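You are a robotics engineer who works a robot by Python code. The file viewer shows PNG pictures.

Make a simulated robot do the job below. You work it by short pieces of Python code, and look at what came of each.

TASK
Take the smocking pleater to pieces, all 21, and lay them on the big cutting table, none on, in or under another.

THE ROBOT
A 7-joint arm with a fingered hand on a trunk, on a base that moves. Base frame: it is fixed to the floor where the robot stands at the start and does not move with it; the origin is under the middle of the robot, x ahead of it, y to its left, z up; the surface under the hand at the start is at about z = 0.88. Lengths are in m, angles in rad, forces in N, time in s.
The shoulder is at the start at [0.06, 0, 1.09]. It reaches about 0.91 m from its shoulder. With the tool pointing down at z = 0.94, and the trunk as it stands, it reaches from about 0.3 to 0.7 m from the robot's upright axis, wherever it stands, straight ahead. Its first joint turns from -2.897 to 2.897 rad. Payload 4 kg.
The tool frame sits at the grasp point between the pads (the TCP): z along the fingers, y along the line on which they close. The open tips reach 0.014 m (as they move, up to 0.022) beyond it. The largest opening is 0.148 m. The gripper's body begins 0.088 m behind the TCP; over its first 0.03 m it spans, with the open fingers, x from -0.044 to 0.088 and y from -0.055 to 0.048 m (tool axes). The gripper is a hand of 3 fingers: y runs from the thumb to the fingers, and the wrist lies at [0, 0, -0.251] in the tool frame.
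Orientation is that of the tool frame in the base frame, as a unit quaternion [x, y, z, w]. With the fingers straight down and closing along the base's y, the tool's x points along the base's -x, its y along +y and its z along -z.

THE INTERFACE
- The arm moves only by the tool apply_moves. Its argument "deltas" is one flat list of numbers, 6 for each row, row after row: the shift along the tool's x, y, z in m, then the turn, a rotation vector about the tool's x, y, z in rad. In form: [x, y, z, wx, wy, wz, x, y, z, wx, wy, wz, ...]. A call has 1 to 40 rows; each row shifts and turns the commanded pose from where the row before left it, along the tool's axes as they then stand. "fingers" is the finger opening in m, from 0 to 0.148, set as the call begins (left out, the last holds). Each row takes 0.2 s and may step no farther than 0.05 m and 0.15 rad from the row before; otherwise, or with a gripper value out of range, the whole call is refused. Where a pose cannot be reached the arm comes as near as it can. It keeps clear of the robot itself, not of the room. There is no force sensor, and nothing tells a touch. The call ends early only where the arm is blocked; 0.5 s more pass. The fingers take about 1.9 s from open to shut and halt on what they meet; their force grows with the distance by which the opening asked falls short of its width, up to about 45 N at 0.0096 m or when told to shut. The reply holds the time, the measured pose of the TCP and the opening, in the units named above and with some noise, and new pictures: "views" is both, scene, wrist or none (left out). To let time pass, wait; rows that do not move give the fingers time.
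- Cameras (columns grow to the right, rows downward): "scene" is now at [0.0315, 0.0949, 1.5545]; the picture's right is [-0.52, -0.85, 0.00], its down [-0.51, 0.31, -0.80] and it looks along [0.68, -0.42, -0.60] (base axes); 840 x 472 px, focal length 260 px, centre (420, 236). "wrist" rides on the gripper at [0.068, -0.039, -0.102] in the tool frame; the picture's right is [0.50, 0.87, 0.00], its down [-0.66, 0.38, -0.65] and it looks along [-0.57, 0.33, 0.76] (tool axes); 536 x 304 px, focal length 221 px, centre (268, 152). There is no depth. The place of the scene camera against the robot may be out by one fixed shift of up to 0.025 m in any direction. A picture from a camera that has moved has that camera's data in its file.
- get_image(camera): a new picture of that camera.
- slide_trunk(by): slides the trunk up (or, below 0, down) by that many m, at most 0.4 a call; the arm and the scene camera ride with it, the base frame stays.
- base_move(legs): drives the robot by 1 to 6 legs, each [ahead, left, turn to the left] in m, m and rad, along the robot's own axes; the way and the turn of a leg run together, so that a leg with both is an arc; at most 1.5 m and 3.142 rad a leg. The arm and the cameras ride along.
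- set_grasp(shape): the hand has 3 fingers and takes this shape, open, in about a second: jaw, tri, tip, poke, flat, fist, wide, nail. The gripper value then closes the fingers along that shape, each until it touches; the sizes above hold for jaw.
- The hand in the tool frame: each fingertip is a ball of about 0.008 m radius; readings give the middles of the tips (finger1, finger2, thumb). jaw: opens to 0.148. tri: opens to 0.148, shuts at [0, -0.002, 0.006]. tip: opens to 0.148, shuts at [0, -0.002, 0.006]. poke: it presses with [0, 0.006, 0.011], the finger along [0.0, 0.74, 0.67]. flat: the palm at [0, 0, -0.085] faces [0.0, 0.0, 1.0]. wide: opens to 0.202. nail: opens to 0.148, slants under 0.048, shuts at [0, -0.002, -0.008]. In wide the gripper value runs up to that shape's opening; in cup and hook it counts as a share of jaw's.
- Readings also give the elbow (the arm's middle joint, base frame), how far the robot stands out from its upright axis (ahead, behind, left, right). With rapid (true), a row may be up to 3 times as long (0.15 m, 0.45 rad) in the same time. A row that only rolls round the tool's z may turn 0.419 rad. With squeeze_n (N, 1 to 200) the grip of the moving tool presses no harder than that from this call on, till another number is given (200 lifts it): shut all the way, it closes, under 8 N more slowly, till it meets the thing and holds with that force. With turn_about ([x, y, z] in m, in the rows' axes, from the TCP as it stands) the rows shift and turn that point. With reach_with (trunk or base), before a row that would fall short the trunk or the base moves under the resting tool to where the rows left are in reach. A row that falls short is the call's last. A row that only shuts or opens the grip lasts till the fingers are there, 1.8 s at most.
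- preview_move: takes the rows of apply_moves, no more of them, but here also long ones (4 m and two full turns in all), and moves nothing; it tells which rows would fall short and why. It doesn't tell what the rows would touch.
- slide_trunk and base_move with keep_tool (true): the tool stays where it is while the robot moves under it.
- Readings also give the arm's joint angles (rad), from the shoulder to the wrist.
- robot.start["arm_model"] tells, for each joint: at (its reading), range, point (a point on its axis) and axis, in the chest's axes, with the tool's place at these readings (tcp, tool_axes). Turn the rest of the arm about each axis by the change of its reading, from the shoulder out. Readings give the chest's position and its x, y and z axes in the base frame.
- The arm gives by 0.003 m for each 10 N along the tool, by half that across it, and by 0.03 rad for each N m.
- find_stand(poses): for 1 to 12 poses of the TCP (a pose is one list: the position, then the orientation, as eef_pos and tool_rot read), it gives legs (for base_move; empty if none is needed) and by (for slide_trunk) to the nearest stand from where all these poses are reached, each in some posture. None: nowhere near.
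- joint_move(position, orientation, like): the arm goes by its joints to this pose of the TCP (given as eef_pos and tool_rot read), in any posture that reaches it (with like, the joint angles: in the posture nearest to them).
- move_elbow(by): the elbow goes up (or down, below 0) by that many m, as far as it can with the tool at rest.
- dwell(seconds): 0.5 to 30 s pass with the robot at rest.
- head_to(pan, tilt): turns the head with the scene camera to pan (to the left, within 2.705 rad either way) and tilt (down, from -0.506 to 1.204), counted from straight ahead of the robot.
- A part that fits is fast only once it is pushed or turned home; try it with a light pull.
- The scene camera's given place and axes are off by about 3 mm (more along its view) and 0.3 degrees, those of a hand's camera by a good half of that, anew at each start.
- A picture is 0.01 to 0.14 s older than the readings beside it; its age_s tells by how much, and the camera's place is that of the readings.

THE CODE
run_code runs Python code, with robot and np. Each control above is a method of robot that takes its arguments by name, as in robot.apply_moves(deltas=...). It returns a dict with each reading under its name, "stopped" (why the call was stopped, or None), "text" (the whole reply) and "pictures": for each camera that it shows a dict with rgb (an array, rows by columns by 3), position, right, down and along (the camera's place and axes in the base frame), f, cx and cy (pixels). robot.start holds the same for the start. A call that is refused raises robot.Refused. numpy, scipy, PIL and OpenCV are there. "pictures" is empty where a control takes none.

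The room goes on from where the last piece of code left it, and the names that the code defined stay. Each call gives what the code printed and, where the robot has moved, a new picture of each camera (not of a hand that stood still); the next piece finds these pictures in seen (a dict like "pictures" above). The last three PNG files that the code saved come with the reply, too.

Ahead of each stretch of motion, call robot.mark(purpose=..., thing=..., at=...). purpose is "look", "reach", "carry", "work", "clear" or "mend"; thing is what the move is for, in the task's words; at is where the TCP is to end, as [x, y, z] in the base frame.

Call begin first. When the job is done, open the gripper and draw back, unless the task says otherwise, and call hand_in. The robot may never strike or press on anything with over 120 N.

Request:
begin()

```text
The code runs in /workdir/runs/start0.
t: 0.0
eef_pos: [0.3493, -0.214, 1.2262]
tool_rot: [0.0, 1.0, 0.0, 0.0]
width: 0.1479
shape: jaw
fingertips: [[0.0701, 0.041, 0.0055], [-0.071, 0.0407, 0.006], [-0.0003, -0.082, 0.006]]
joint angles: [0.7, 0.005, 0.063, 1.525, 0.0, 1.611, -2.206]
elbow: [0.0917, -0.0191, 1.4254]
trunk travel left (down, up): [-0.525, 0.065]
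robot x, y, heading: [-0.0009, 0.0012, -0.007]
stands out: [0.432, 0.285, 0.323, 0.305]
chest position: [0.0011, 0.0003, 1.0899]
chest axes: [[1.0, 0.0, 0.0], [0.0, 1.0, 0.0], [0.0, 0.0, 1.0]]
head pan, tilt: [-0.55, 0.639]
at 0 s; pictures: scene, wrist
```

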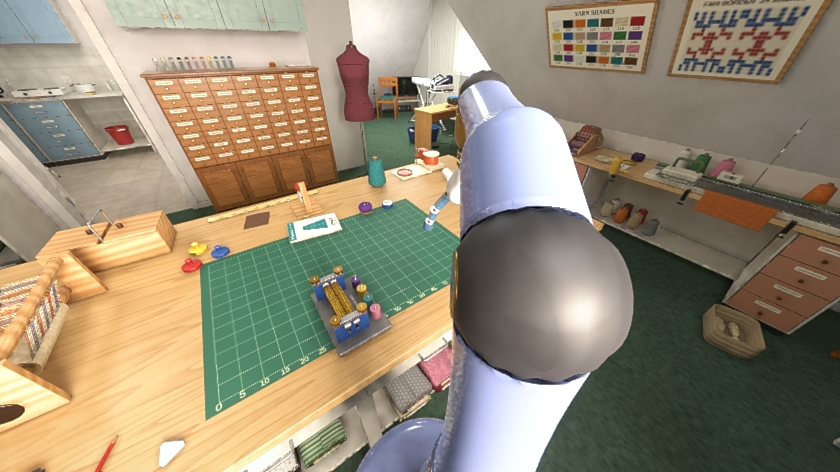

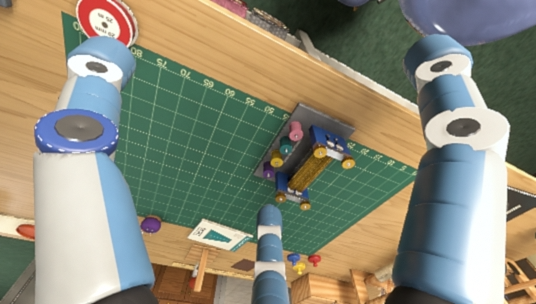

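```python
import json
from PIL import Image
s=robot.start
for k,v in s.items():
    if k!='pictures': print(k, v)
for k,p in s['pictures'].items():
    print(k,{a:b for a,b in p.items() if a!='rgb'})
def crop(p,x0,y0,x1,y1,sc,name):
    im=Image.fromarray(p['rgb']).crop((x0,y0,x1,y1)).resize(((x1-x0)*sc,(y1-y0)*sc),Image.BICUBIC); im.save(name)
crop(s['pictures']['scene'],290,250,410,370,8,'a.png')
crop(s['pictures']['wrist'],240,95,370,220,8,'b.png')
```

```text
stopped None
text t: 0.0
eef_pos: [0.3493, -0.214, 1.2262]
tool_rot: [0.0, 1.0, 0.0, 0.0]
width: 0.1479
shape: jaw
fingertips: [[0.0701, 0.041, 0.0055], [-0.071, 0.0407, 0.006], [-0.0003, -0.082, 0.006]]
joint angles: [0.7, 0.005, 0.063, 1.525, 0.0, 1.611, -2.206]
elbow: [0.0917, -0.0191, 1.4254]
trunk travel left (down, up): [-0.525, 0.065]
robot x, y, heading: [-0.0009, 0.0012, -0.007]
stands out: [0.432, 0.285, 0.323, 0.305]
chest position: [0.0011, 0.0003, 1.0899]
chest axes: [[1.0, 0.0, 0.0], [0.0, 1.0, 0.0], [0.0, 0.0, 1.0]]
head pan, tilt: [-0.55, 0.639]
t 0.0
eef_pos [0.3493, -0.214, 1.2262]
tool_rot [0.0, 1.0, 0.0, 0.0]
width 0.1479
shape jaw
fingertips [[0.0701, 0.041, 0.0055], [-0.071, 0.0407, 0.006], [-0.0003, -0.082, 0.006]]
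joint angles [0.7, 0.005, 0.063, 1.525, 0.0, 1.611, -2.206]
elbow [0.0917, -0.0191, 1.4254]
trunk travel left (down, up) [-0.525, 0.065]
robot x, y, heading [-0.0009, 0.0012, -0.007]
stands out [0.432, 0.285, 0.323, 0.305]
chest position [0.0011, 0.0003, 1.0899]
chest axes [[1.0, 0.0, 0.0], [0.0, 1.0, 0.0], [0.0, 0.0, 1.0]]
head pan, tilt [-0.55, 0.639]
arm_model {'at': [0.69935, 0.00489, 0.06336, 1.52594, -0.00017, 1.61076, -2.20662], 'range': [[-2.86234, 2.86234], [-1.46608, 2.05949], [-2.56563, 2.56563], [0.03491, 2.56563], [-2.86234, 2.86234], [-2.00713, 2.00713], [-3.00197, 3.00197]], 'point': [[0.06, 0.0, -0.1617], [0.06, 0.0, 0.0002], [0.0604, -0.0003, 0.1012], [0.0906, -0.0228, 0.3366], [0.1726, -0.0833, 0.3772], [0.3494, -0.2139, 0.386], [0.3494, -0.2139, 0.316]], 'axis': [[0.0, 0.0, -1.0], [0.6438, 0.7652, 0.0], [0.0037, -0.0031, 1.0], [0.594, 0.8044, 0.0003], [0.8038, -0.5936, 0.04], [0.594, 0.8044, 0.0001], [0.0, 0.0001, -1.0]], 'slides': [False, False, False, False, False, False, False], 'tcp': [0.3494, -0.2138, 0.1353], 'tool_axes': [[-1.0, 0.0002, 0.0], [0.0002, 1.0, 0.0001], [0.0, 0.0001, -1.0]]}
scene {'position': array([0.0315, 0.0949, 1.5545]), 'right': array([-0.5223, -0.8527,  0.    ]), 'down': array([-0.5082,  0.3112, -0.803 ]), 'along': array([ 0.6848, -0.4195, -0.5959]), 'f': 259.8, 'cx': 420.0, 'cy': 236.0, 'age_s': 0.039}
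wrist {'position': array([ 0.2817, -0.2525,  1.3266]), 'right': array([-4.999e-01,  8.661e-01, -8.000e-04]), 'down': array([0.6545, 0.3784, 0.6546]), 'along': array([ 0.5673,  0.3266, -0.756 ]), 'f': 221.0, 'cx': 268.0, 'cy': 152.0, 'age_s': 0.032}
at 0 s; pictures: a.png, b.png
```

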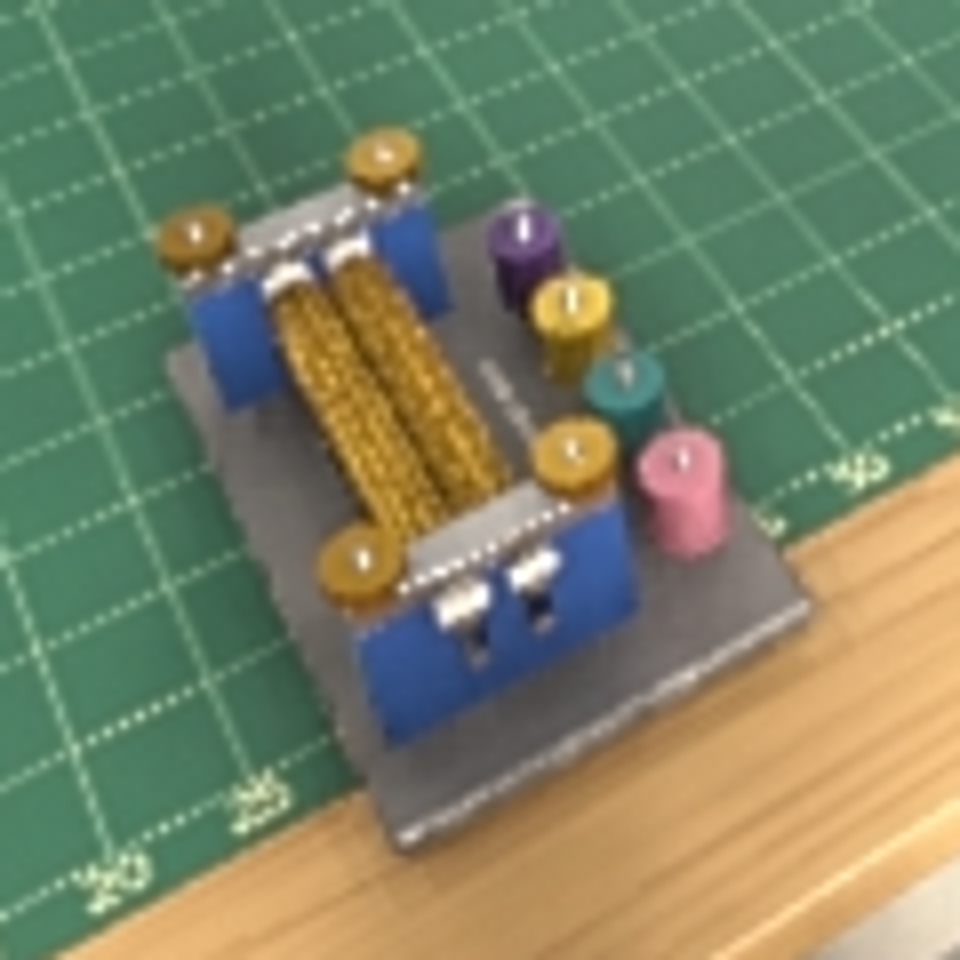

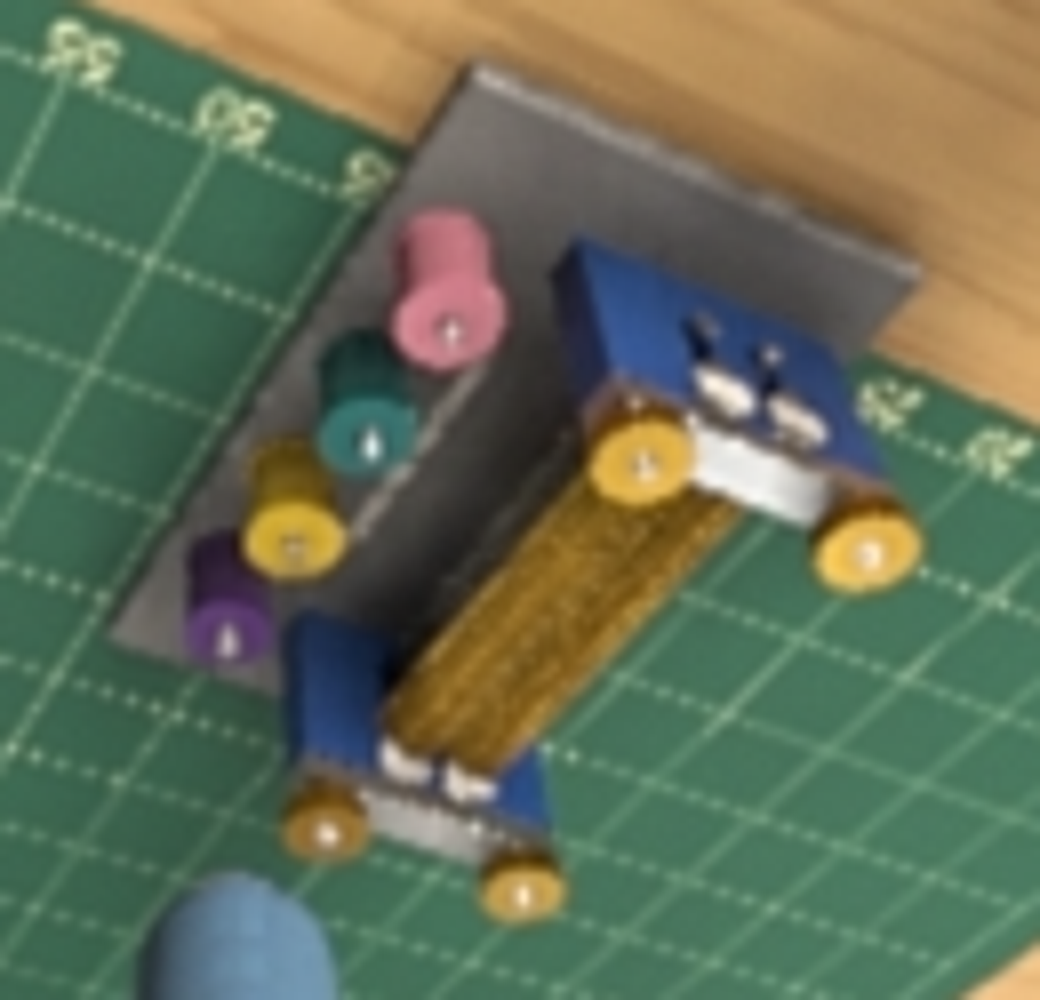

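```python
import cv2
from scipy.spatial.transform import Rotation as Rot
np.set_printoptions(precision=4,suppress=True)
def avg(cam,n=8):
    ps=[robot.get_image(camera=cam)['pictures'][cam] for _ in range(n)]
    p=dict(ps[-1]); p['rgb']=np.mean([q['rgb'].astype(float) for q in ps],0).round().astype(np.uint8)
    p['position']=np.mean([q['position'] for q in ps],0)
    for k in('right','down','along'): p[k]=np.mean([q[k] for q in ps],0)
    return p
def ray(p,u,v):
    d=p['along']+p['right']*(u-p['cx'])/p['f']+p['down']*(v-p['cy'])/p['f']; return np.array(p['position']),d/np.linalg.norm(d)
def onz(p,u,v,z):
    o,d=ray(p,u,v); return o+d*(z-o[2])/d[2]
def proj(p,X):
    X=np.array(X)-p['position']; z=X@p['along']
    return np.stack([p['cx']+p['f']*(X@p['right'])/z,p['cy']+p['f']*(X@p['down'])/z],-1)
def tri(obs):
    A=np.zeros((3,3));b=np.zeros(3);rs=[]
    for p,u,v in obs:
        o,d=ray(p,u,v);M=np.eye(3)-np.outer(d,d);A+=M;b+=M@o;rs.append((o,M))
    X=np.linalg.solve(A,b); return X,[np.linalg.norm(M@(X-o)) for o,M in rs]
def crop(p,x0,y0,x1,y1,sc,name):
    im=Image.fromarray(p['rgb']).crop((x0,y0,x1,y1)).resize(((x1-x0)*sc,(y1-y0)*sc),Image.LANCZOS); im.save(name)
S0=avg('scene');W0=avg('wrist')
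print({a:b for a,b in S0.items() if a!='rgb'})
crop(S0,290,250,410,370,8,'a.png')
crop(W0,240,95,370,220,8,'b.png')
Image.fromarray(S0['rgb']).resize((1680,944),Image.LANCZOS).save('c.png')
pts={'nutFL':((196,232),(521,893)),'nutFR':((384,155),(326,832)),'nutNL':((362,558),(869,553)),'nutNR':((573,452),(644,464)),
'pink':((683,458),(451,328)),'teal':((626,368),(371,443)),'yel':((572,293),(296,546)),'pur':((523,222),(227,640)),
'cNL':((398,843),(918,268)),'cNR':((812,605),(475,68))}
for k,(a,b) in pts.items():
    print(k,tri([(S0,290+a[0]/8,250+a[1]/8),(W0,240+b[0]/8,95+b[1]/8)]))
```

```text
{'position': array([0.0315, 0.0949, 1.5545]), 'right': array([-0.5223, -0.8527,  0.    ]), 'down': array([-0.5082,  0.3112, -0.803 ]), 'along': array([ 0.6848, -0.4195, -0.5959]), 'f': 259.8, 'cx': 420.0, 'cy': 236.0, 'age_s': 0.039}
nutFL (array([0.6616, 0.0779, 0.9831]), [np.float64(0.004776780814855104), np.float64(0.0047767808148552965)])
nutFR (array([0.6665, 0.005 , 0.9825]), [np.float64(0.00454343191999618), np.float64(0.004543431919996336)])
nutNL (array([0.4873, 0.0668, 0.9836]), [np.float64(0.00467368763392123), np.float64(0.004673687633921321)])
nutNR (array([ 0.4926, -0.0062,  0.983 ]), [np.float64(0.004292788597990553), np.float64(0.004292788597990631)])
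pink (array([ 0.5104, -0.0487,  0.932 ]), [np.float64(0.004445965034812159), np.float64(0.0044459650348125145)])
teal (array([ 0.5562, -0.0462,  0.9354]), [np.float64(0.005635666212009091), np.float64(0.005635666212009101)])
yel (array([ 0.6042, -0.0427,  0.9338]), [np.float64(0.005598391821925123), np.float64(0.005598391821925239)])
pur (array([ 0.6523, -0.0397,  0.9329]), [np.float64(0.005471563788033634), np.float64(0.005471563788033795)])
cNL (array([0.4478, 0.0842, 0.888 ]), [np.float64(0.006038023564002387), np.float64(0.006038023564002514)])
cNR (array([ 0.4574, -0.0724,  0.8904]), [np.float64(0.004699599247493479), np.float64(0.004699599247493662)])
at 0 s; pictures: a.png, b.png, c.png
```

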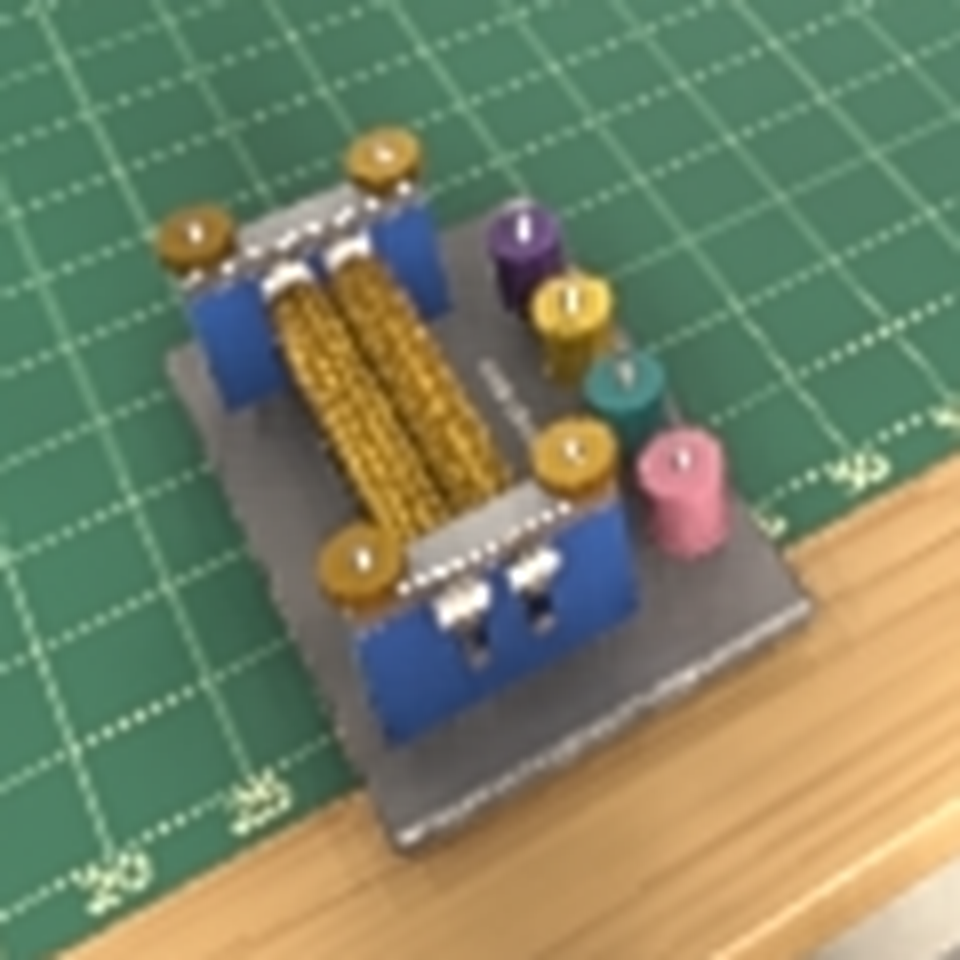

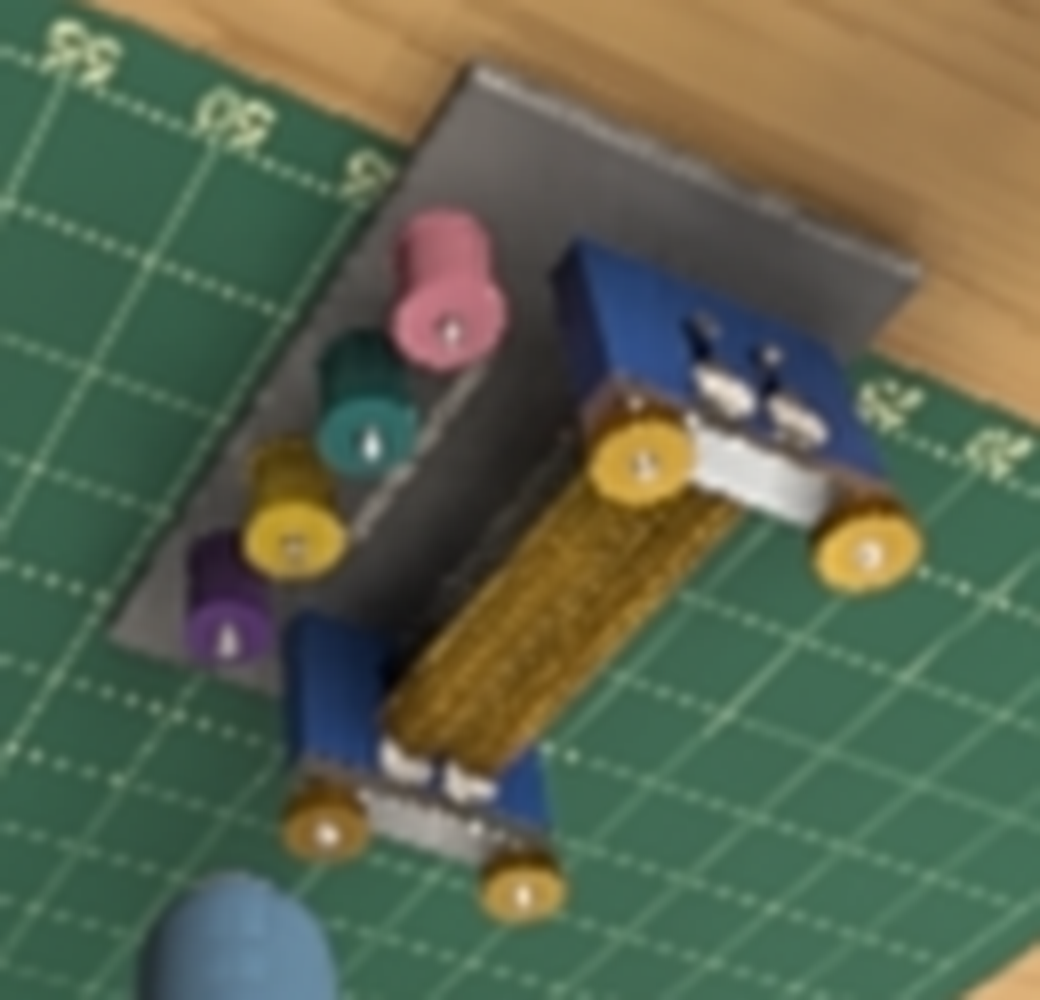

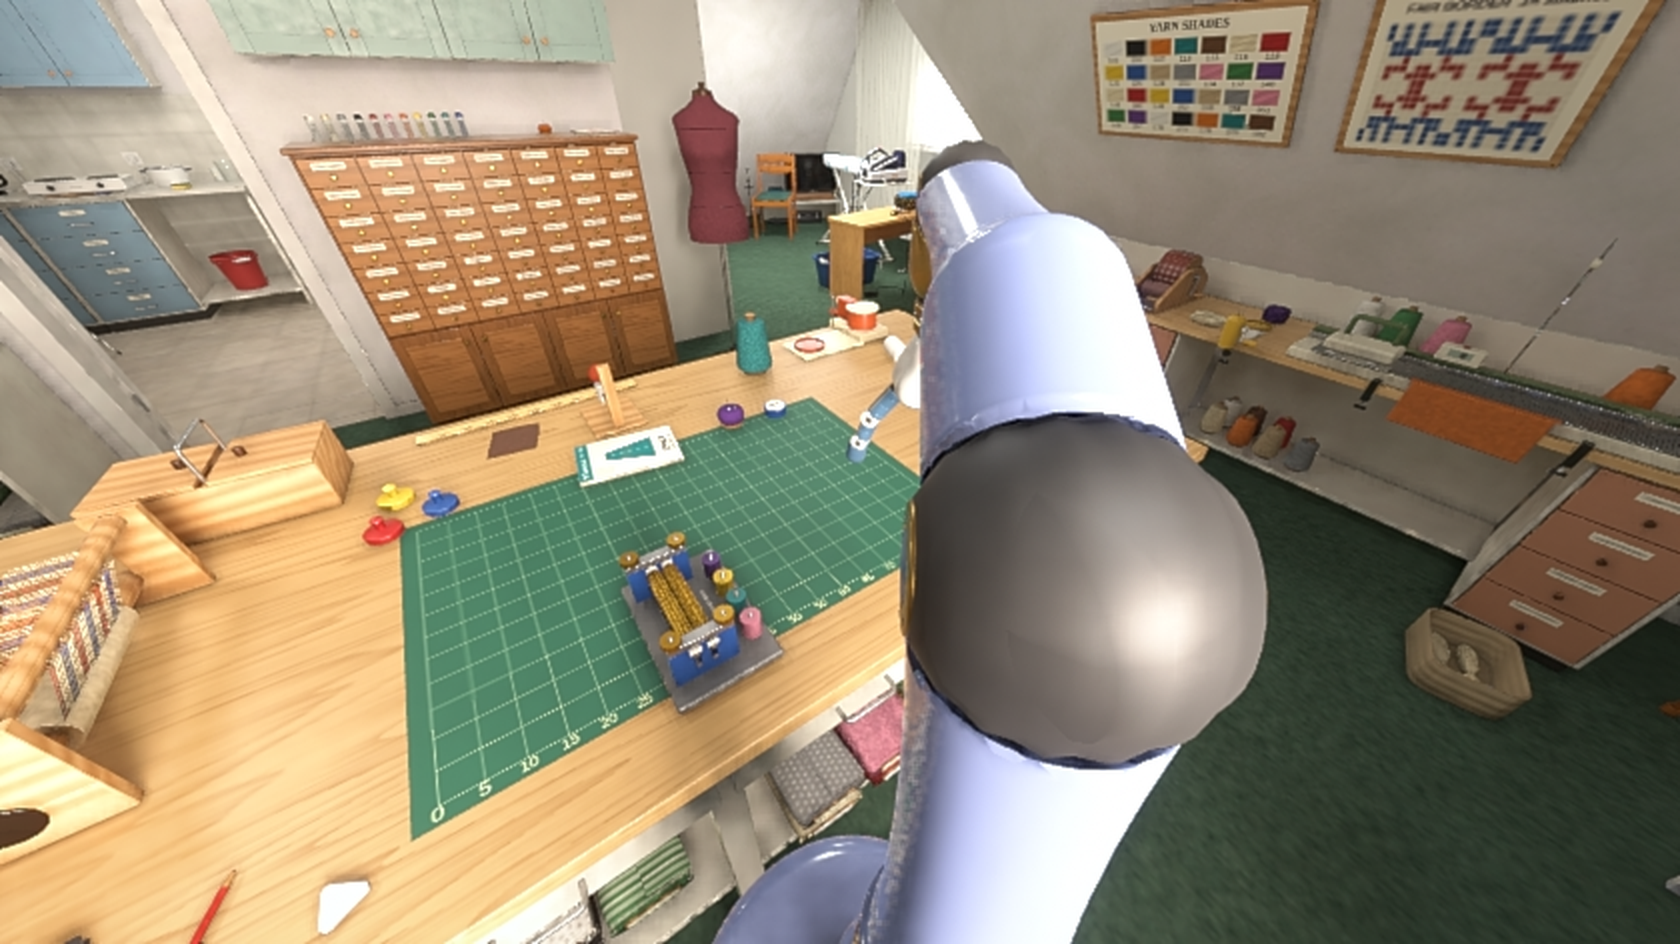

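```python
from PIL import ImageDraw
def ortho(p,z,x0,x1,y0,y1,ppm,name=None,grid=0.1):
    # image: up = +x, left = +y
    xs=np.arange(x1,x0,-1/ppm);ys=np.arange(y1,y0,-1/ppm)
    X,Y=np.meshgrid(xs,ys,indexing='ij');P=np.stack([X,Y,np.full_like(X,z)],-1)
    uv=proj(p,P).astype(np.float32)-0.5
    im=cv2.remap(p['rgb'],uv[...,0],uv[...,1],cv2.INTER_CUBIC)
    im[((P-p['position'])@p['along'])<0]=0
    im=Image.fromarray(im);d=ImageDraw.Draw(im)
    if grid:
        for x in np.arange(np.ceil(x0/grid)*grid,x1,grid):
            r=(x1-x)*ppm; d.line([(0,r),(12,r)],fill='red'); d.text((14,r-5),'%.2f'%x,fill='red')
            for y in np.arange(np.ceil(y0/grid)*grid,y1,grid):
                c=(y1-y)*ppm; d.line([(c-3,r),(c+3,r)],fill='red');d.line([(c,r-3),(c,r+3)],fill='red')
        for y in np.arange(np.ceil(y0/grid)*grid,y1,grid):
            c=(y1-y)*ppm; d.text((c-10,2),'%.2f'%y,fill='red')
    if name: im.save(name)
    return im
ortho(S0,0.88,0.25,1.3,-0.8,0.7,900,'a.png');ortho(W0,0.88,0.25,1.3,-0.8,0.7,900,'b.png')
```

```text
at 0 s; pictures: a.png, b.png
```

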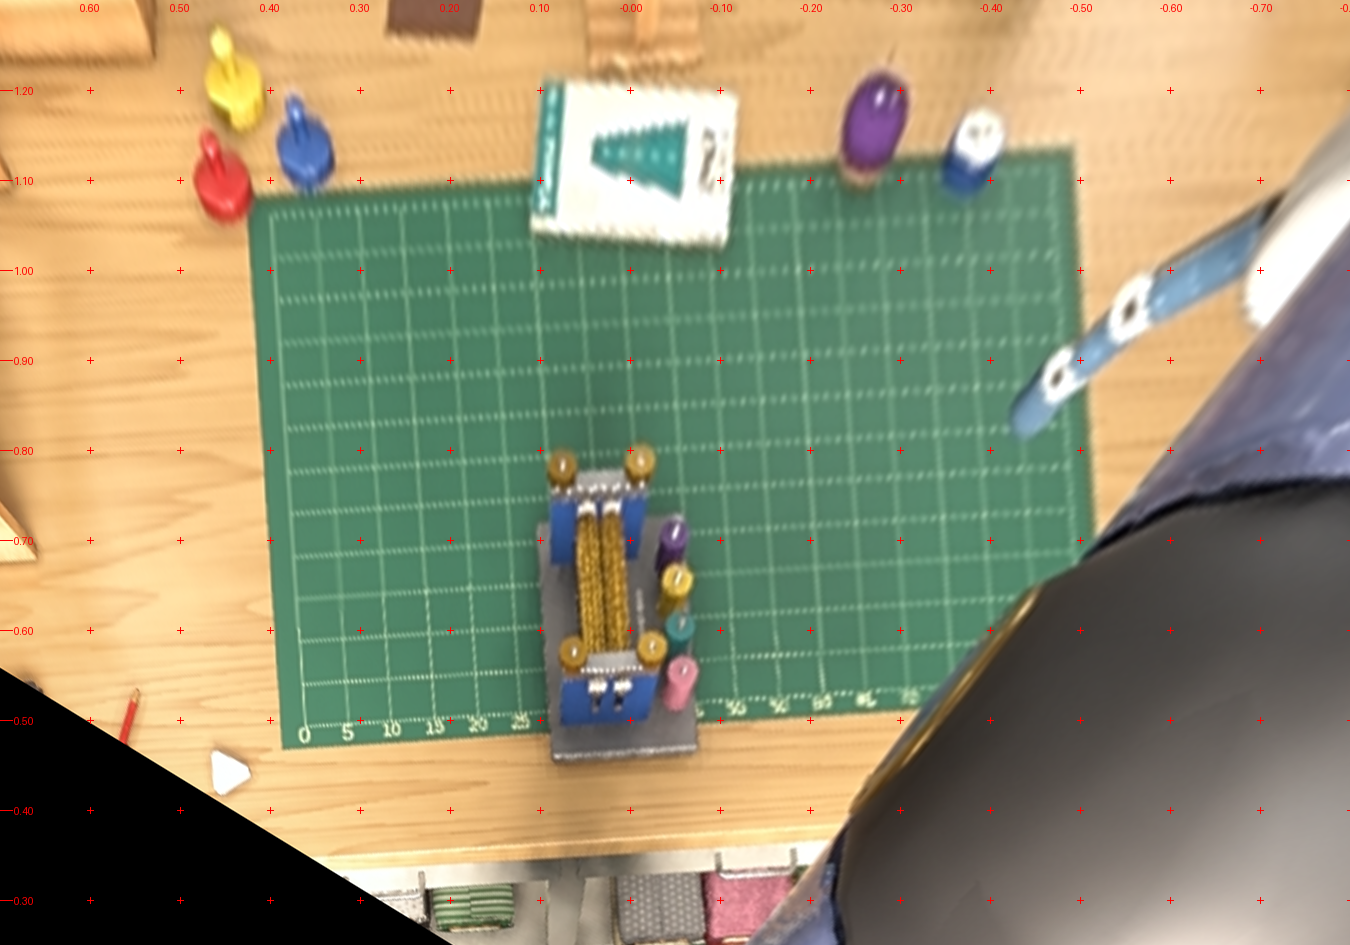

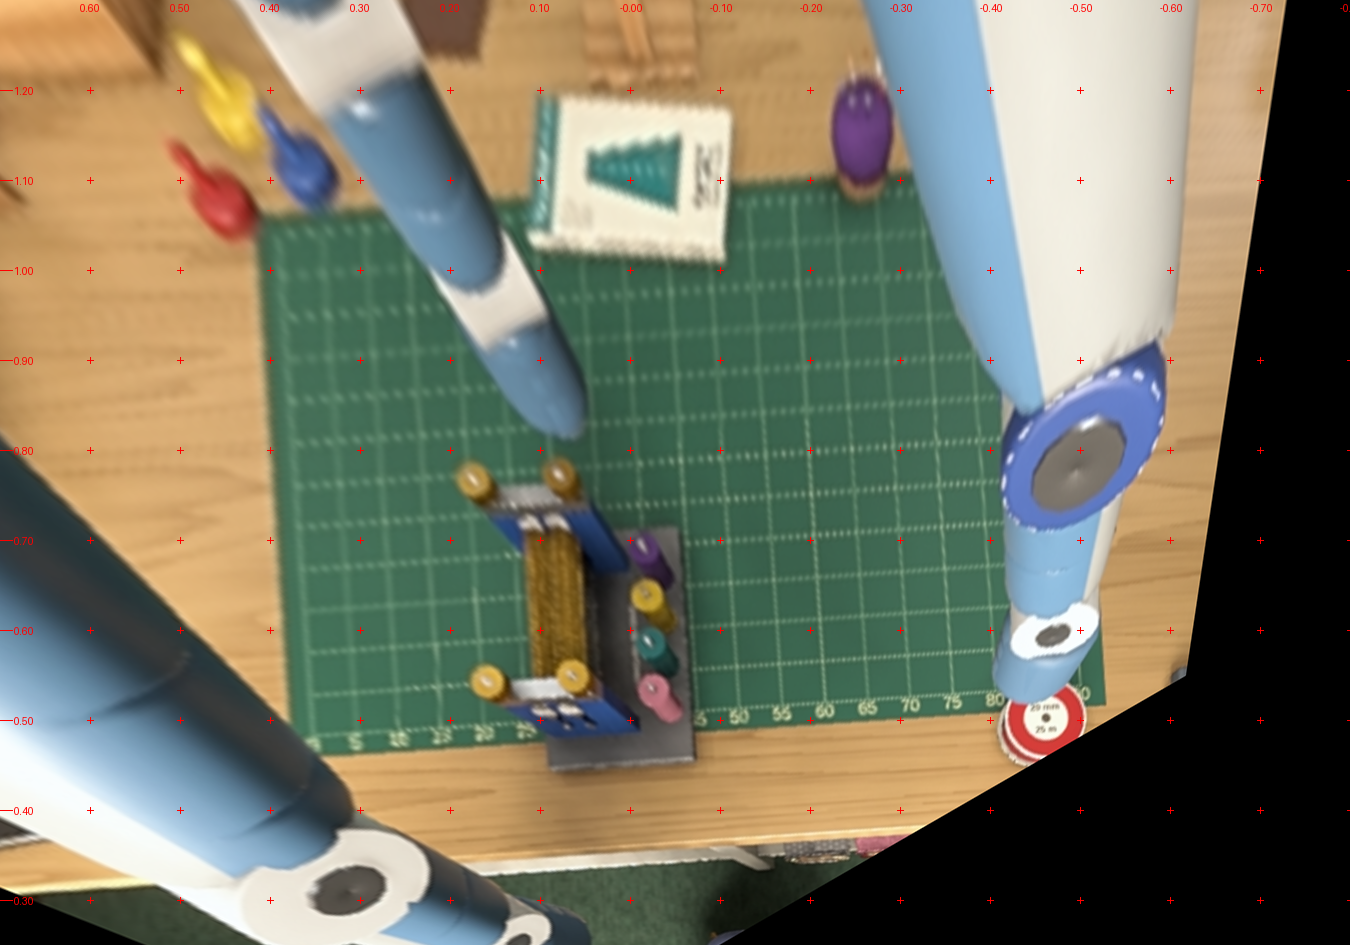

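```python
R0=Rot.from_quat([0,1,0,0])
def RY(yaw): return Rot.from_euler('z',yaw)*R0
class C: pass
C.p=np.array([0.3493,-0.214,1.2262]); C.yaw=0.0; C.R=RY(0); C.last=None
def rows_from(poses):
    p,R=C.p.copy(),C.R; out=[]
    for q,Q in poses:
        out+=list(R.inv().apply(q-p))+list((R.inv()*Q).as_rotvec()); p,R=q,Q
    return [float(x) for x in out]
def plan(wps,vmax=0.04,wmax=0.14,blend=0.03,vend=None,vstart=None,acc=0.014):
    # wps: list of (x,y,z,yaw); rounded corners; returns list of (x,y,z,yaw) per row
    P=[np.r_[C.p,C.yaw]]+[np.array(w,float) for w in wps]
    k=vmax/wmax
    def L(a,b): return max(np.linalg.norm(b[:3]-a[:3]),abs(b[3]-a[3])*k)
    pts=[P[0]]
    for i in range(1,len(P)):
        if i<len(P)-1:
            bl=blend[i-1] if hasattr(blend,'__len__') else blend
            l0,l1=L(P[i-1],P[i]),L(P[i],P[i+1])
            a=P[i]+(P[i-1]-P[i])*min(bl/max(l0,1e-9),0.5); b=P[i]+(P[i+1]-P[i])*min(bl/max(l1,1e-9),0.5)
            for t in np.linspace(0,1,12): pts.append((1-t)**2*a+2*t*(1-t)*P[i]+t*t*b)
        else: pts.append(P[i])
    pts=np.array(pts); s=np.r_[0,np.cumsum([L(a,b)+1e-9 for a,b in zip(pts[:-1],pts[1:])])]; T=s[-1]
    v0=vstart or acc; v1=vend or acc*0.7
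    n=1
    while True:
        v=np.array([min(vmax,v0+acc*i,v1+acc*(n-1-i)) for i in range(n)])
        if v.sum()>=T-1e-7: break
        n+=1
    ss=np.cumsum(v)*T/v.sum()
    return np.stack([np.interp(ss,s,pts[:,j]) for j in range(4)],1)
def show(r):
    print('t',r['t'],'pos',r['eef_pos'],'err',((np.array(r['eef_pos'])-C.p)*1000).round(1),'rot err',((Rot.from_quat(r['tool_rot'])*C.R.inv()).as_rotvec()).round(3),'w',r['width'],'q',r['joint angles'],'stop',r['stopped'])
def run(path,fingers=None,views='none',quiet=False,**kw):
    path=list(path)
    while path:
        ch,path=path[:40],path[40:]
        poses=[(np.array(w[:3],float),RY(w[3])) for w in ch]
        a=dict(deltas=rows_from(poses),views=views,**kw)
        if fingers is not None: a['fingers']=float(fingers)
        r=robot.apply_moves(**a); C.last=r
        C.p,C.R,C.yaw=poses[-1][0],poses[-1][1],float(ch[-1][3])
        if not quiet or r['stopped']: show(r)
        if r['stopped']: print(r['text']); raise RuntimeError('stopped')
    return r
def go(wps,fingers=None,views='none',squeeze_n=None,**kw):
    e={} if squeeze_n is None else dict(squeeze_n=squeeze_n)
    return run(plan(wps,**kw),fingers,views,**e)
def big(p,name,sc=3):
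    Image.fromarray(p['rgb']).resize((p['rgb'].shape[1]*sc,p['rgb'].shape[0]*sc),Image.LANCZOS).save(name)
robot.mark(purpose='reach',thing='pink spool of the pleater',at=[0.505,-0.055,1.04])
r=go([(0.505,-0.055,1.04,0.0)])
print(r['text'])
W1=avg('wrist',5);big(W1,'a.png')
```

```text
t 3.0 pos [0.506, -0.0541, 1.0401] err [1.  0.9 0.1] rot err [0. 0. 0.] w 0.1479 q [0.342, 0.333, 0.272, 1.695, -0.098, 1.127, -1.613] stop None
t: 3.0
eef_pos: [0.506, -0.0541, 1.0401]
tool_rot: [0.0, 1.0, 0.0, 0.0]
width: 0.1479
shape: jaw
fingertips: [[0.0701, 0.041, 0.0055], [-0.071, 0.0407, 0.006], [-0.0003, -0.082, 0.006]]
joint angles: [0.342, 0.333, 0.272, 1.695, -0.098, 1.127, -1.613]
elbow: [0.1957, -0.0411, 1.3958]
joints allow a turn about the tool's z of: [4.887, -2.094]
trunk travel left (down, up): [-0.525, 0.065]
robot x, y, heading: [-0.0009, 0.0012, -0.007]
stands out: [0.588, 0.285, 0.323, 0.261]
chest position: [0.0011, 0.0003, 1.0899]
chest axes: [[1.0, 0.0, 0.0], [0.0, 1.0, 0.0], [0.0, 0.0, 1.0]]
head pan, tilt: [-0.55, 0.639]
at 3 s; pictures: scene, wrist, a.png
```

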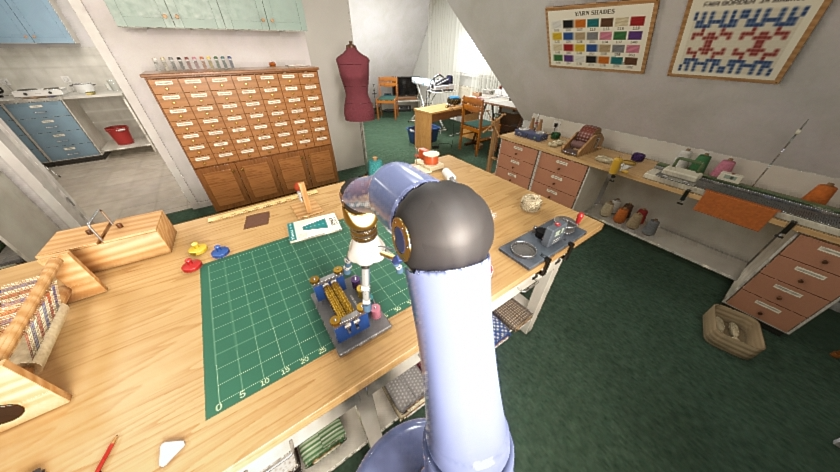

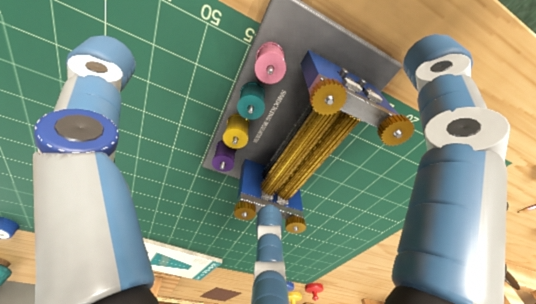

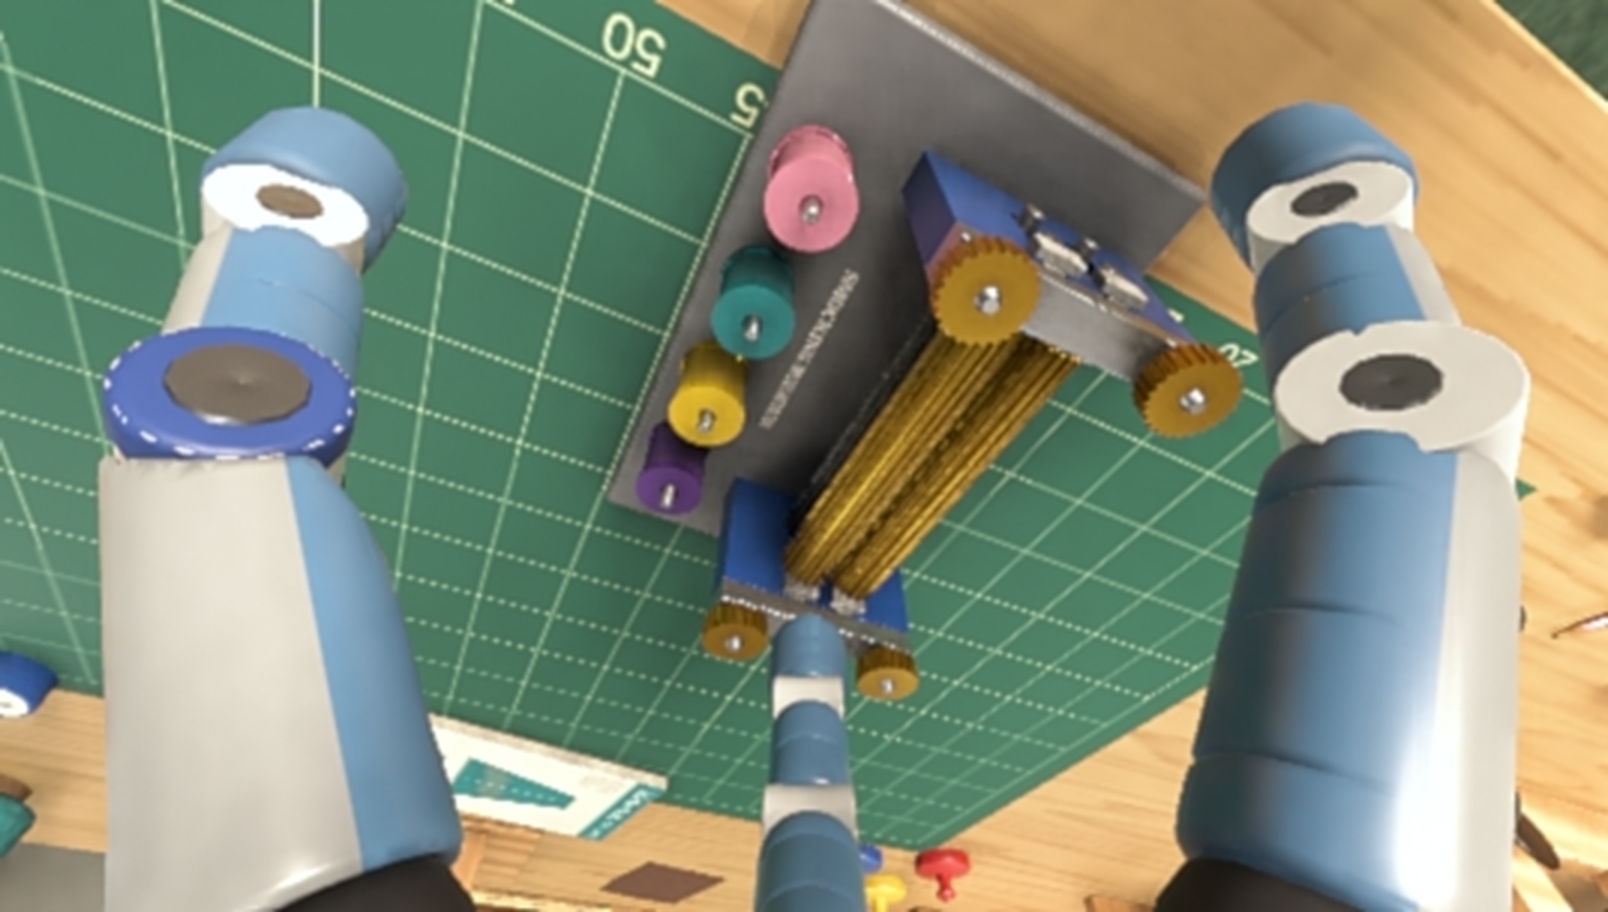

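```python
crop(W1,290,40,430,160,8,'a.png')
crop(W1,195,130,320,240,8,'b.png')
crop(W1,195,0,320,130,8,'c.png')
print(W1['position'],W1['along'])
```

```text
[ 0.4378 -0.0951  1.1431] [ 0.5664  0.3261 -0.7569]
at 3 s; pictures: a.png, b.png, c.png
```

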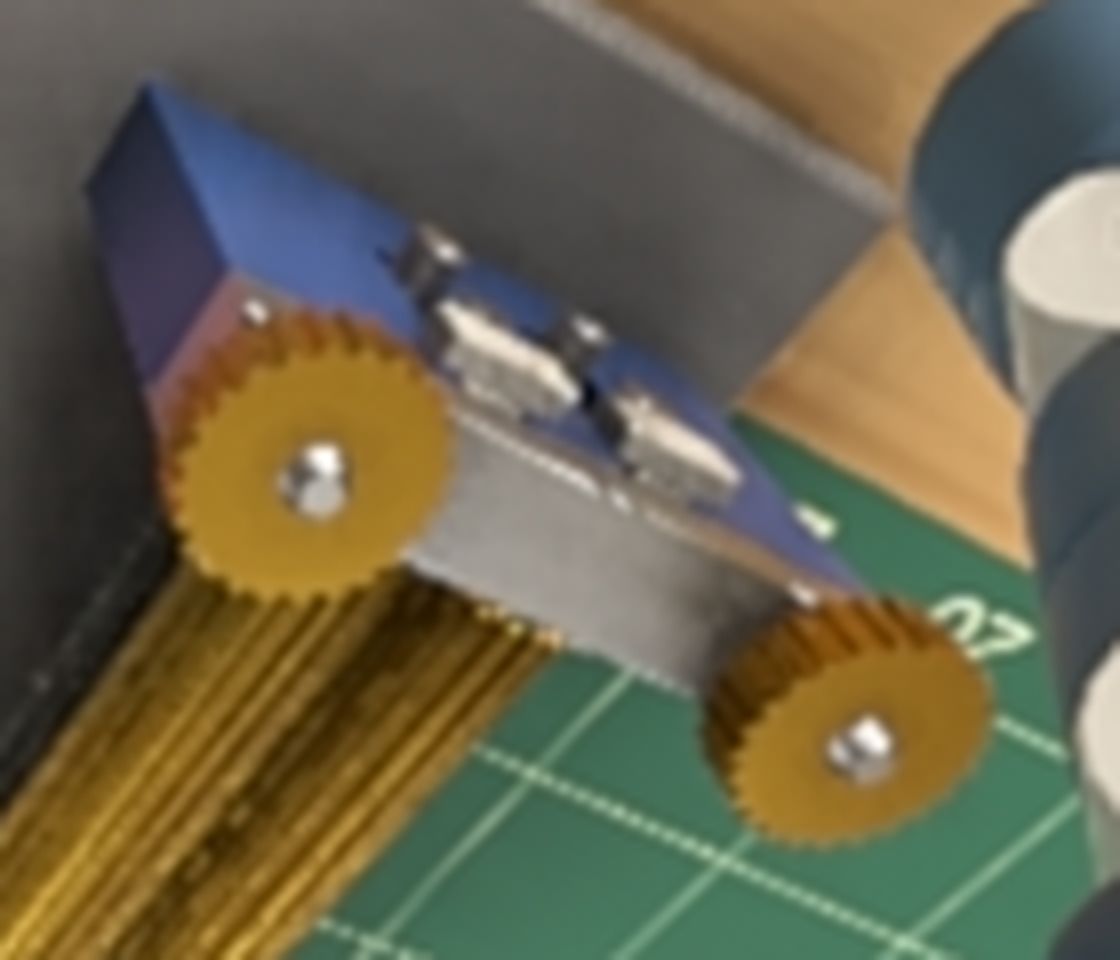

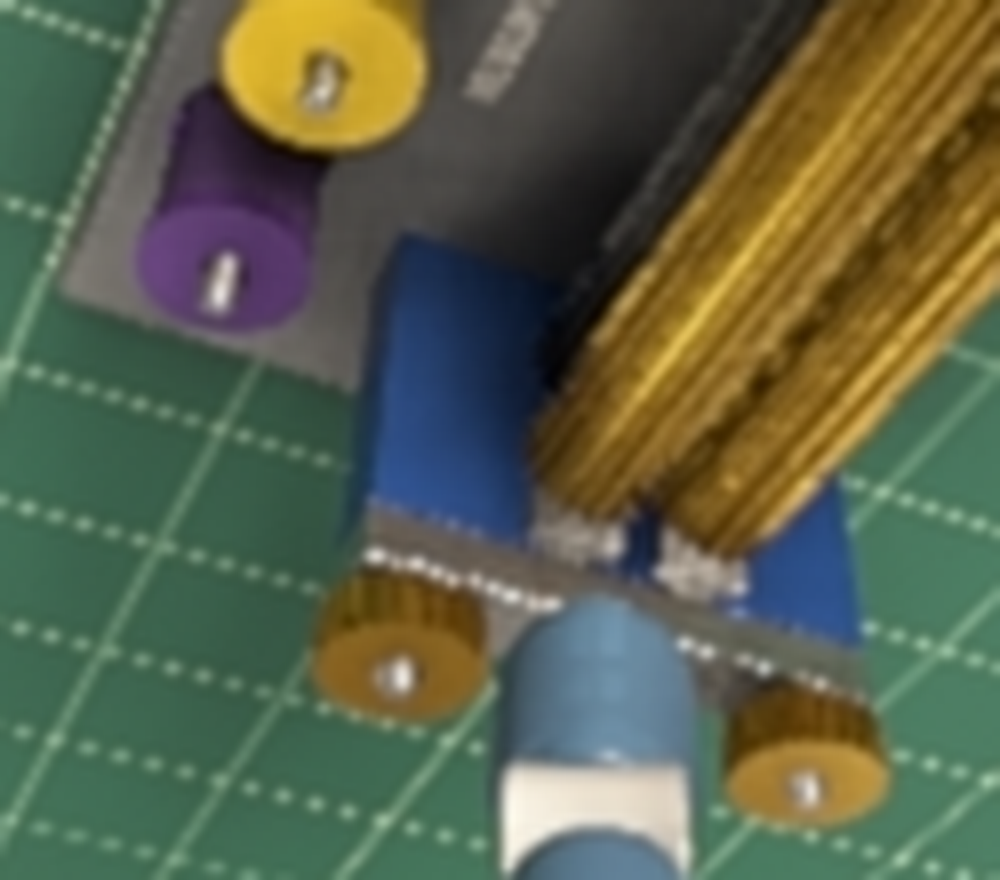

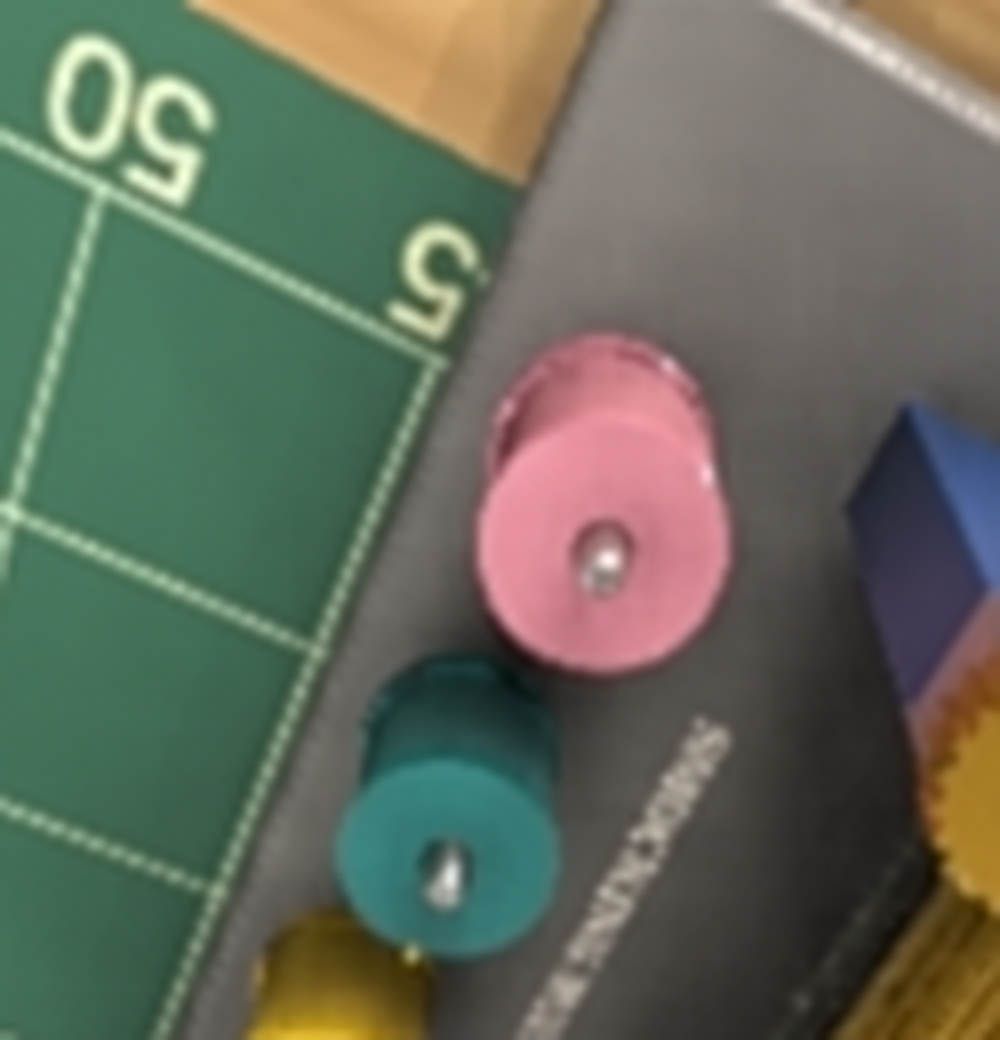

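```python
A=lambda x,y:(290+x/8,40+y/8); B=lambda x,y:(195+x/8,130+y/8); Cc=lambda x,y:(195+x/8,y/8)
w0=lambda x,y:(240+x/8,95+y/8); s0=lambda x,y:(290+x/8,250+y/8)
obs={
'nutNR':(A(313,474),w0(641,461),s0(574,455)),
'nutNL':(A(863,738),w0(868,551),s0(362,563)),
'nutFR':(B(398,670),w0(324,830),s0(385,158)),
'nutFL':(B(808,783),w0(523,890),s0(196,236)),
'pink':(Cc(603,546),w0(449,322),s0(682,465)),
'teal':(Cc(447,860),w0(368,435),s0(624,380)),
'yel':(B(323,66),w0(294,540),s0(572,303)),
'pur':(B(225,266),w0(228,631),s0(524,236)),
'frNRb':(A(150,80),w0(581,238),s0(640,606)),
'cNL':(A(893,212),w0(920,268),s0(398,843)),
'cFR':(B(60,291),w0(106,630),None),
'frFRb':(B(405,235),w0(297,613),s0(452,312)),
}
from scipy.optimize import least_squares
for k,(a,b,c) in obs.items():
    print(k,tri([(W1,*a),(W0,*b)]))
def shifted(p,d):
    q=dict(p);q['position']=p['position']+d;return q
def res(d):
    o=[]
    for k,(a,b,c) in obs.items():
        if c is None: continue
        S=shifted(S0,d);X,e=tri([(W1,*a),(W0,*b),(S,*c)])
        o+=list(proj(W1,X)-a)+list(proj(W0,X)-b)+list(proj(S,X)-c)
    return np.array(o)
f=least_squares(res,np.zeros(3));print(f.x,np.abs(f.fun).max());dS=f.x
for k,(a,b,c) in obs.items():
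    if c: print(k,tri([(W1,*a),(W0,*b),(shifted(S0,dS),*c)]))
```

```text
nutNR (array([ 0.4836, -0.0148,  0.9893]), [np.float64(0.00015769933783474935), np.float64(0.00015769933783482058)])
nutNL (array([0.4787, 0.0577, 0.9883]), [np.float64(0.0004090818861066937), np.float64(0.0004090818861065718)])
nutFR (array([ 0.6488, -0.0056,  0.992 ]), [np.float64(3.8184745121050526e-05), np.float64(3.818474512108998e-05)])
nutFL (array([0.6381, 0.0607, 0.9967]), [np.float64(0.00027308600777062043), np.float64(0.00027308600777067475)])
pink (array([ 0.5016, -0.0554,  0.9371]), [np.float64(0.00039619652225136425), np.float64(0.00039619652225118883)])
teal (array([ 0.5467, -0.0526,  0.9374]), [np.float64(0.0005863276865403986), np.float64(0.0005863276865403411)])
yel (array([ 0.5899, -0.0508,  0.9406]), [np.float64(5.9760280077857727e-05), np.float64(5.9760280077956525e-05)])
pur (array([ 0.6352, -0.0474,  0.9393]), [np.float64(4.891469451829429e-07), np.float64(4.891469453826788e-07)])
frNRb (array([ 0.4757, -0.0248,  0.9066]), [np.float64(0.0007501959886449509), np.float64(0.0007501959886449369)])
cNL (array([0.4407, 0.08  , 0.8904]), [np.float64(0.000952291217767956), np.float64(0.0009522912177679884)])
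cFR (array([ 0.6922, -0.0637,  0.9014]), [np.float64(0.0011582294608164924), np.float64(0.0011582294608166804)])
frFRb (array([ 0.646 , -0.0136,  0.9049]), [np.float64(0.0008842786295106581), np.float64(0.0008842786295104585)])
[-0.0038 -0.011  -0.0064] 1.0367862989512986
nutNR (array([ 0.4836, -0.0145,  0.9885]), [np.float64(0.00021181332707109591), np.float64(0.0003671293844212714), np.float64(0.0004728101713720399)])
nutNL (array([0.4786, 0.0576, 0.9883]), [np.float64(0.0003834126164139228), np.float64(0.00043688645279418354), np.float64(7.331593035737997e-05)])
nutFR (array([ 0.6516, -0.0041,  0.9899]), [np.float64(0.0002641379356481359), np.float64(0.00043033515557261925), np.float64(0.000318728102797927)])
nutFL (array([0.6468, 0.0677, 0.99  ]), [np.float64(0.0004405410319718802), np.float64(0.0010213771325915792), np.float64(0.0007366250031691057)])
pink (array([ 0.5017, -0.0552,  0.9361]), [np.float64(0.0005071720517539716), np.float64(0.00043954954486548635), np.float64(0.0004302313683629952)])
teal (array([ 0.5471, -0.0523,  0.9372]), [np.float64(0.0004843780380427356), np.float64(0.0007537613709118819), np.float64(0.00046748686092466595)])
yel (array([ 0.5921, -0.0497,  0.9382]), [np.float64(0.0005975041245579446), np.float64(0.00038542298629054436), np.float64(0.0006726602167897275)])
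pur (array([ 0.6374, -0.0465,  0.9371]), [np.float64(0.0004247497041458235), np.float64(0.00029370221754322114), np.float64(0.00029864505606744376)])
frNRb (array([ 0.4757, -0.0248,  0.9064]), [np.float64(0.0007590244809107065), np.float64(0.0007433518456173181), np.float64(3.310531130401325e-05)])
cNL (array([0.4399, 0.0752, 0.8972]), [np.float64(0.0011770935915545483), np.float64(0.0018546737334440852), np.float64(0.0008735642371721489)])
frFRb (array([ 0.6462, -0.0134,  0.9042]), [np.float64(0.0005970375534975928), np.float64(0.0011748635515278273), np.float64(0.0005779683102178081)])
at 3 s; pictures: none, as the robot has not moved
```

```python
for i in range(3):
    r=robot.get_image(camera='wrist');print(r.get('eef_pos'),r['pictures']['wrist']['position'])
robot.mark(purpose='reach',thing='pink spool of the pleater',at=[0.5017,-0.0552,1.008])
r=go([(0.5017,-0.0552,1.008,0.42)],fingers=0.040)
def snap(n=4):
    p=avg('wrist',n); p['cp']=C.p.copy(); p['cR']=C.R; p['mp']=np.array(C.last['eef_pos']); p['mR']=Rot.from_quat(C.last['tool_rot']); return p
W2=snap();big(W2,'a.png');print(r['fingertips'],W2['position'],C.R.inv().apply(W2['position']-C.p))
```

```text
None [ 0.4378 -0.0951  1.1431]
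None [ 0.4378 -0.0951  1.1431]
None [ 0.4378 -0.0951  1.1431]
t 4.7 pos [0.5015, -0.0544, 1.0076] err [-0.2  0.8 -0.4] rot err [ 0.001  0.004 -0.003] w 0.062 q [0.396, 0.368, 0.339, 1.759, -0.138, 1.042, -1.995] stop None
[[0.0294, 0.0173, 0.0062], [-0.0291, 0.0173, 0.0056], [-0.0004, -0.0446, 0.0063]] [ 0.4558 -0.118   1.1109] [ 0.0675 -0.0386 -0.1029]
at 5 s; pictures: scene, wrist, a.png
```

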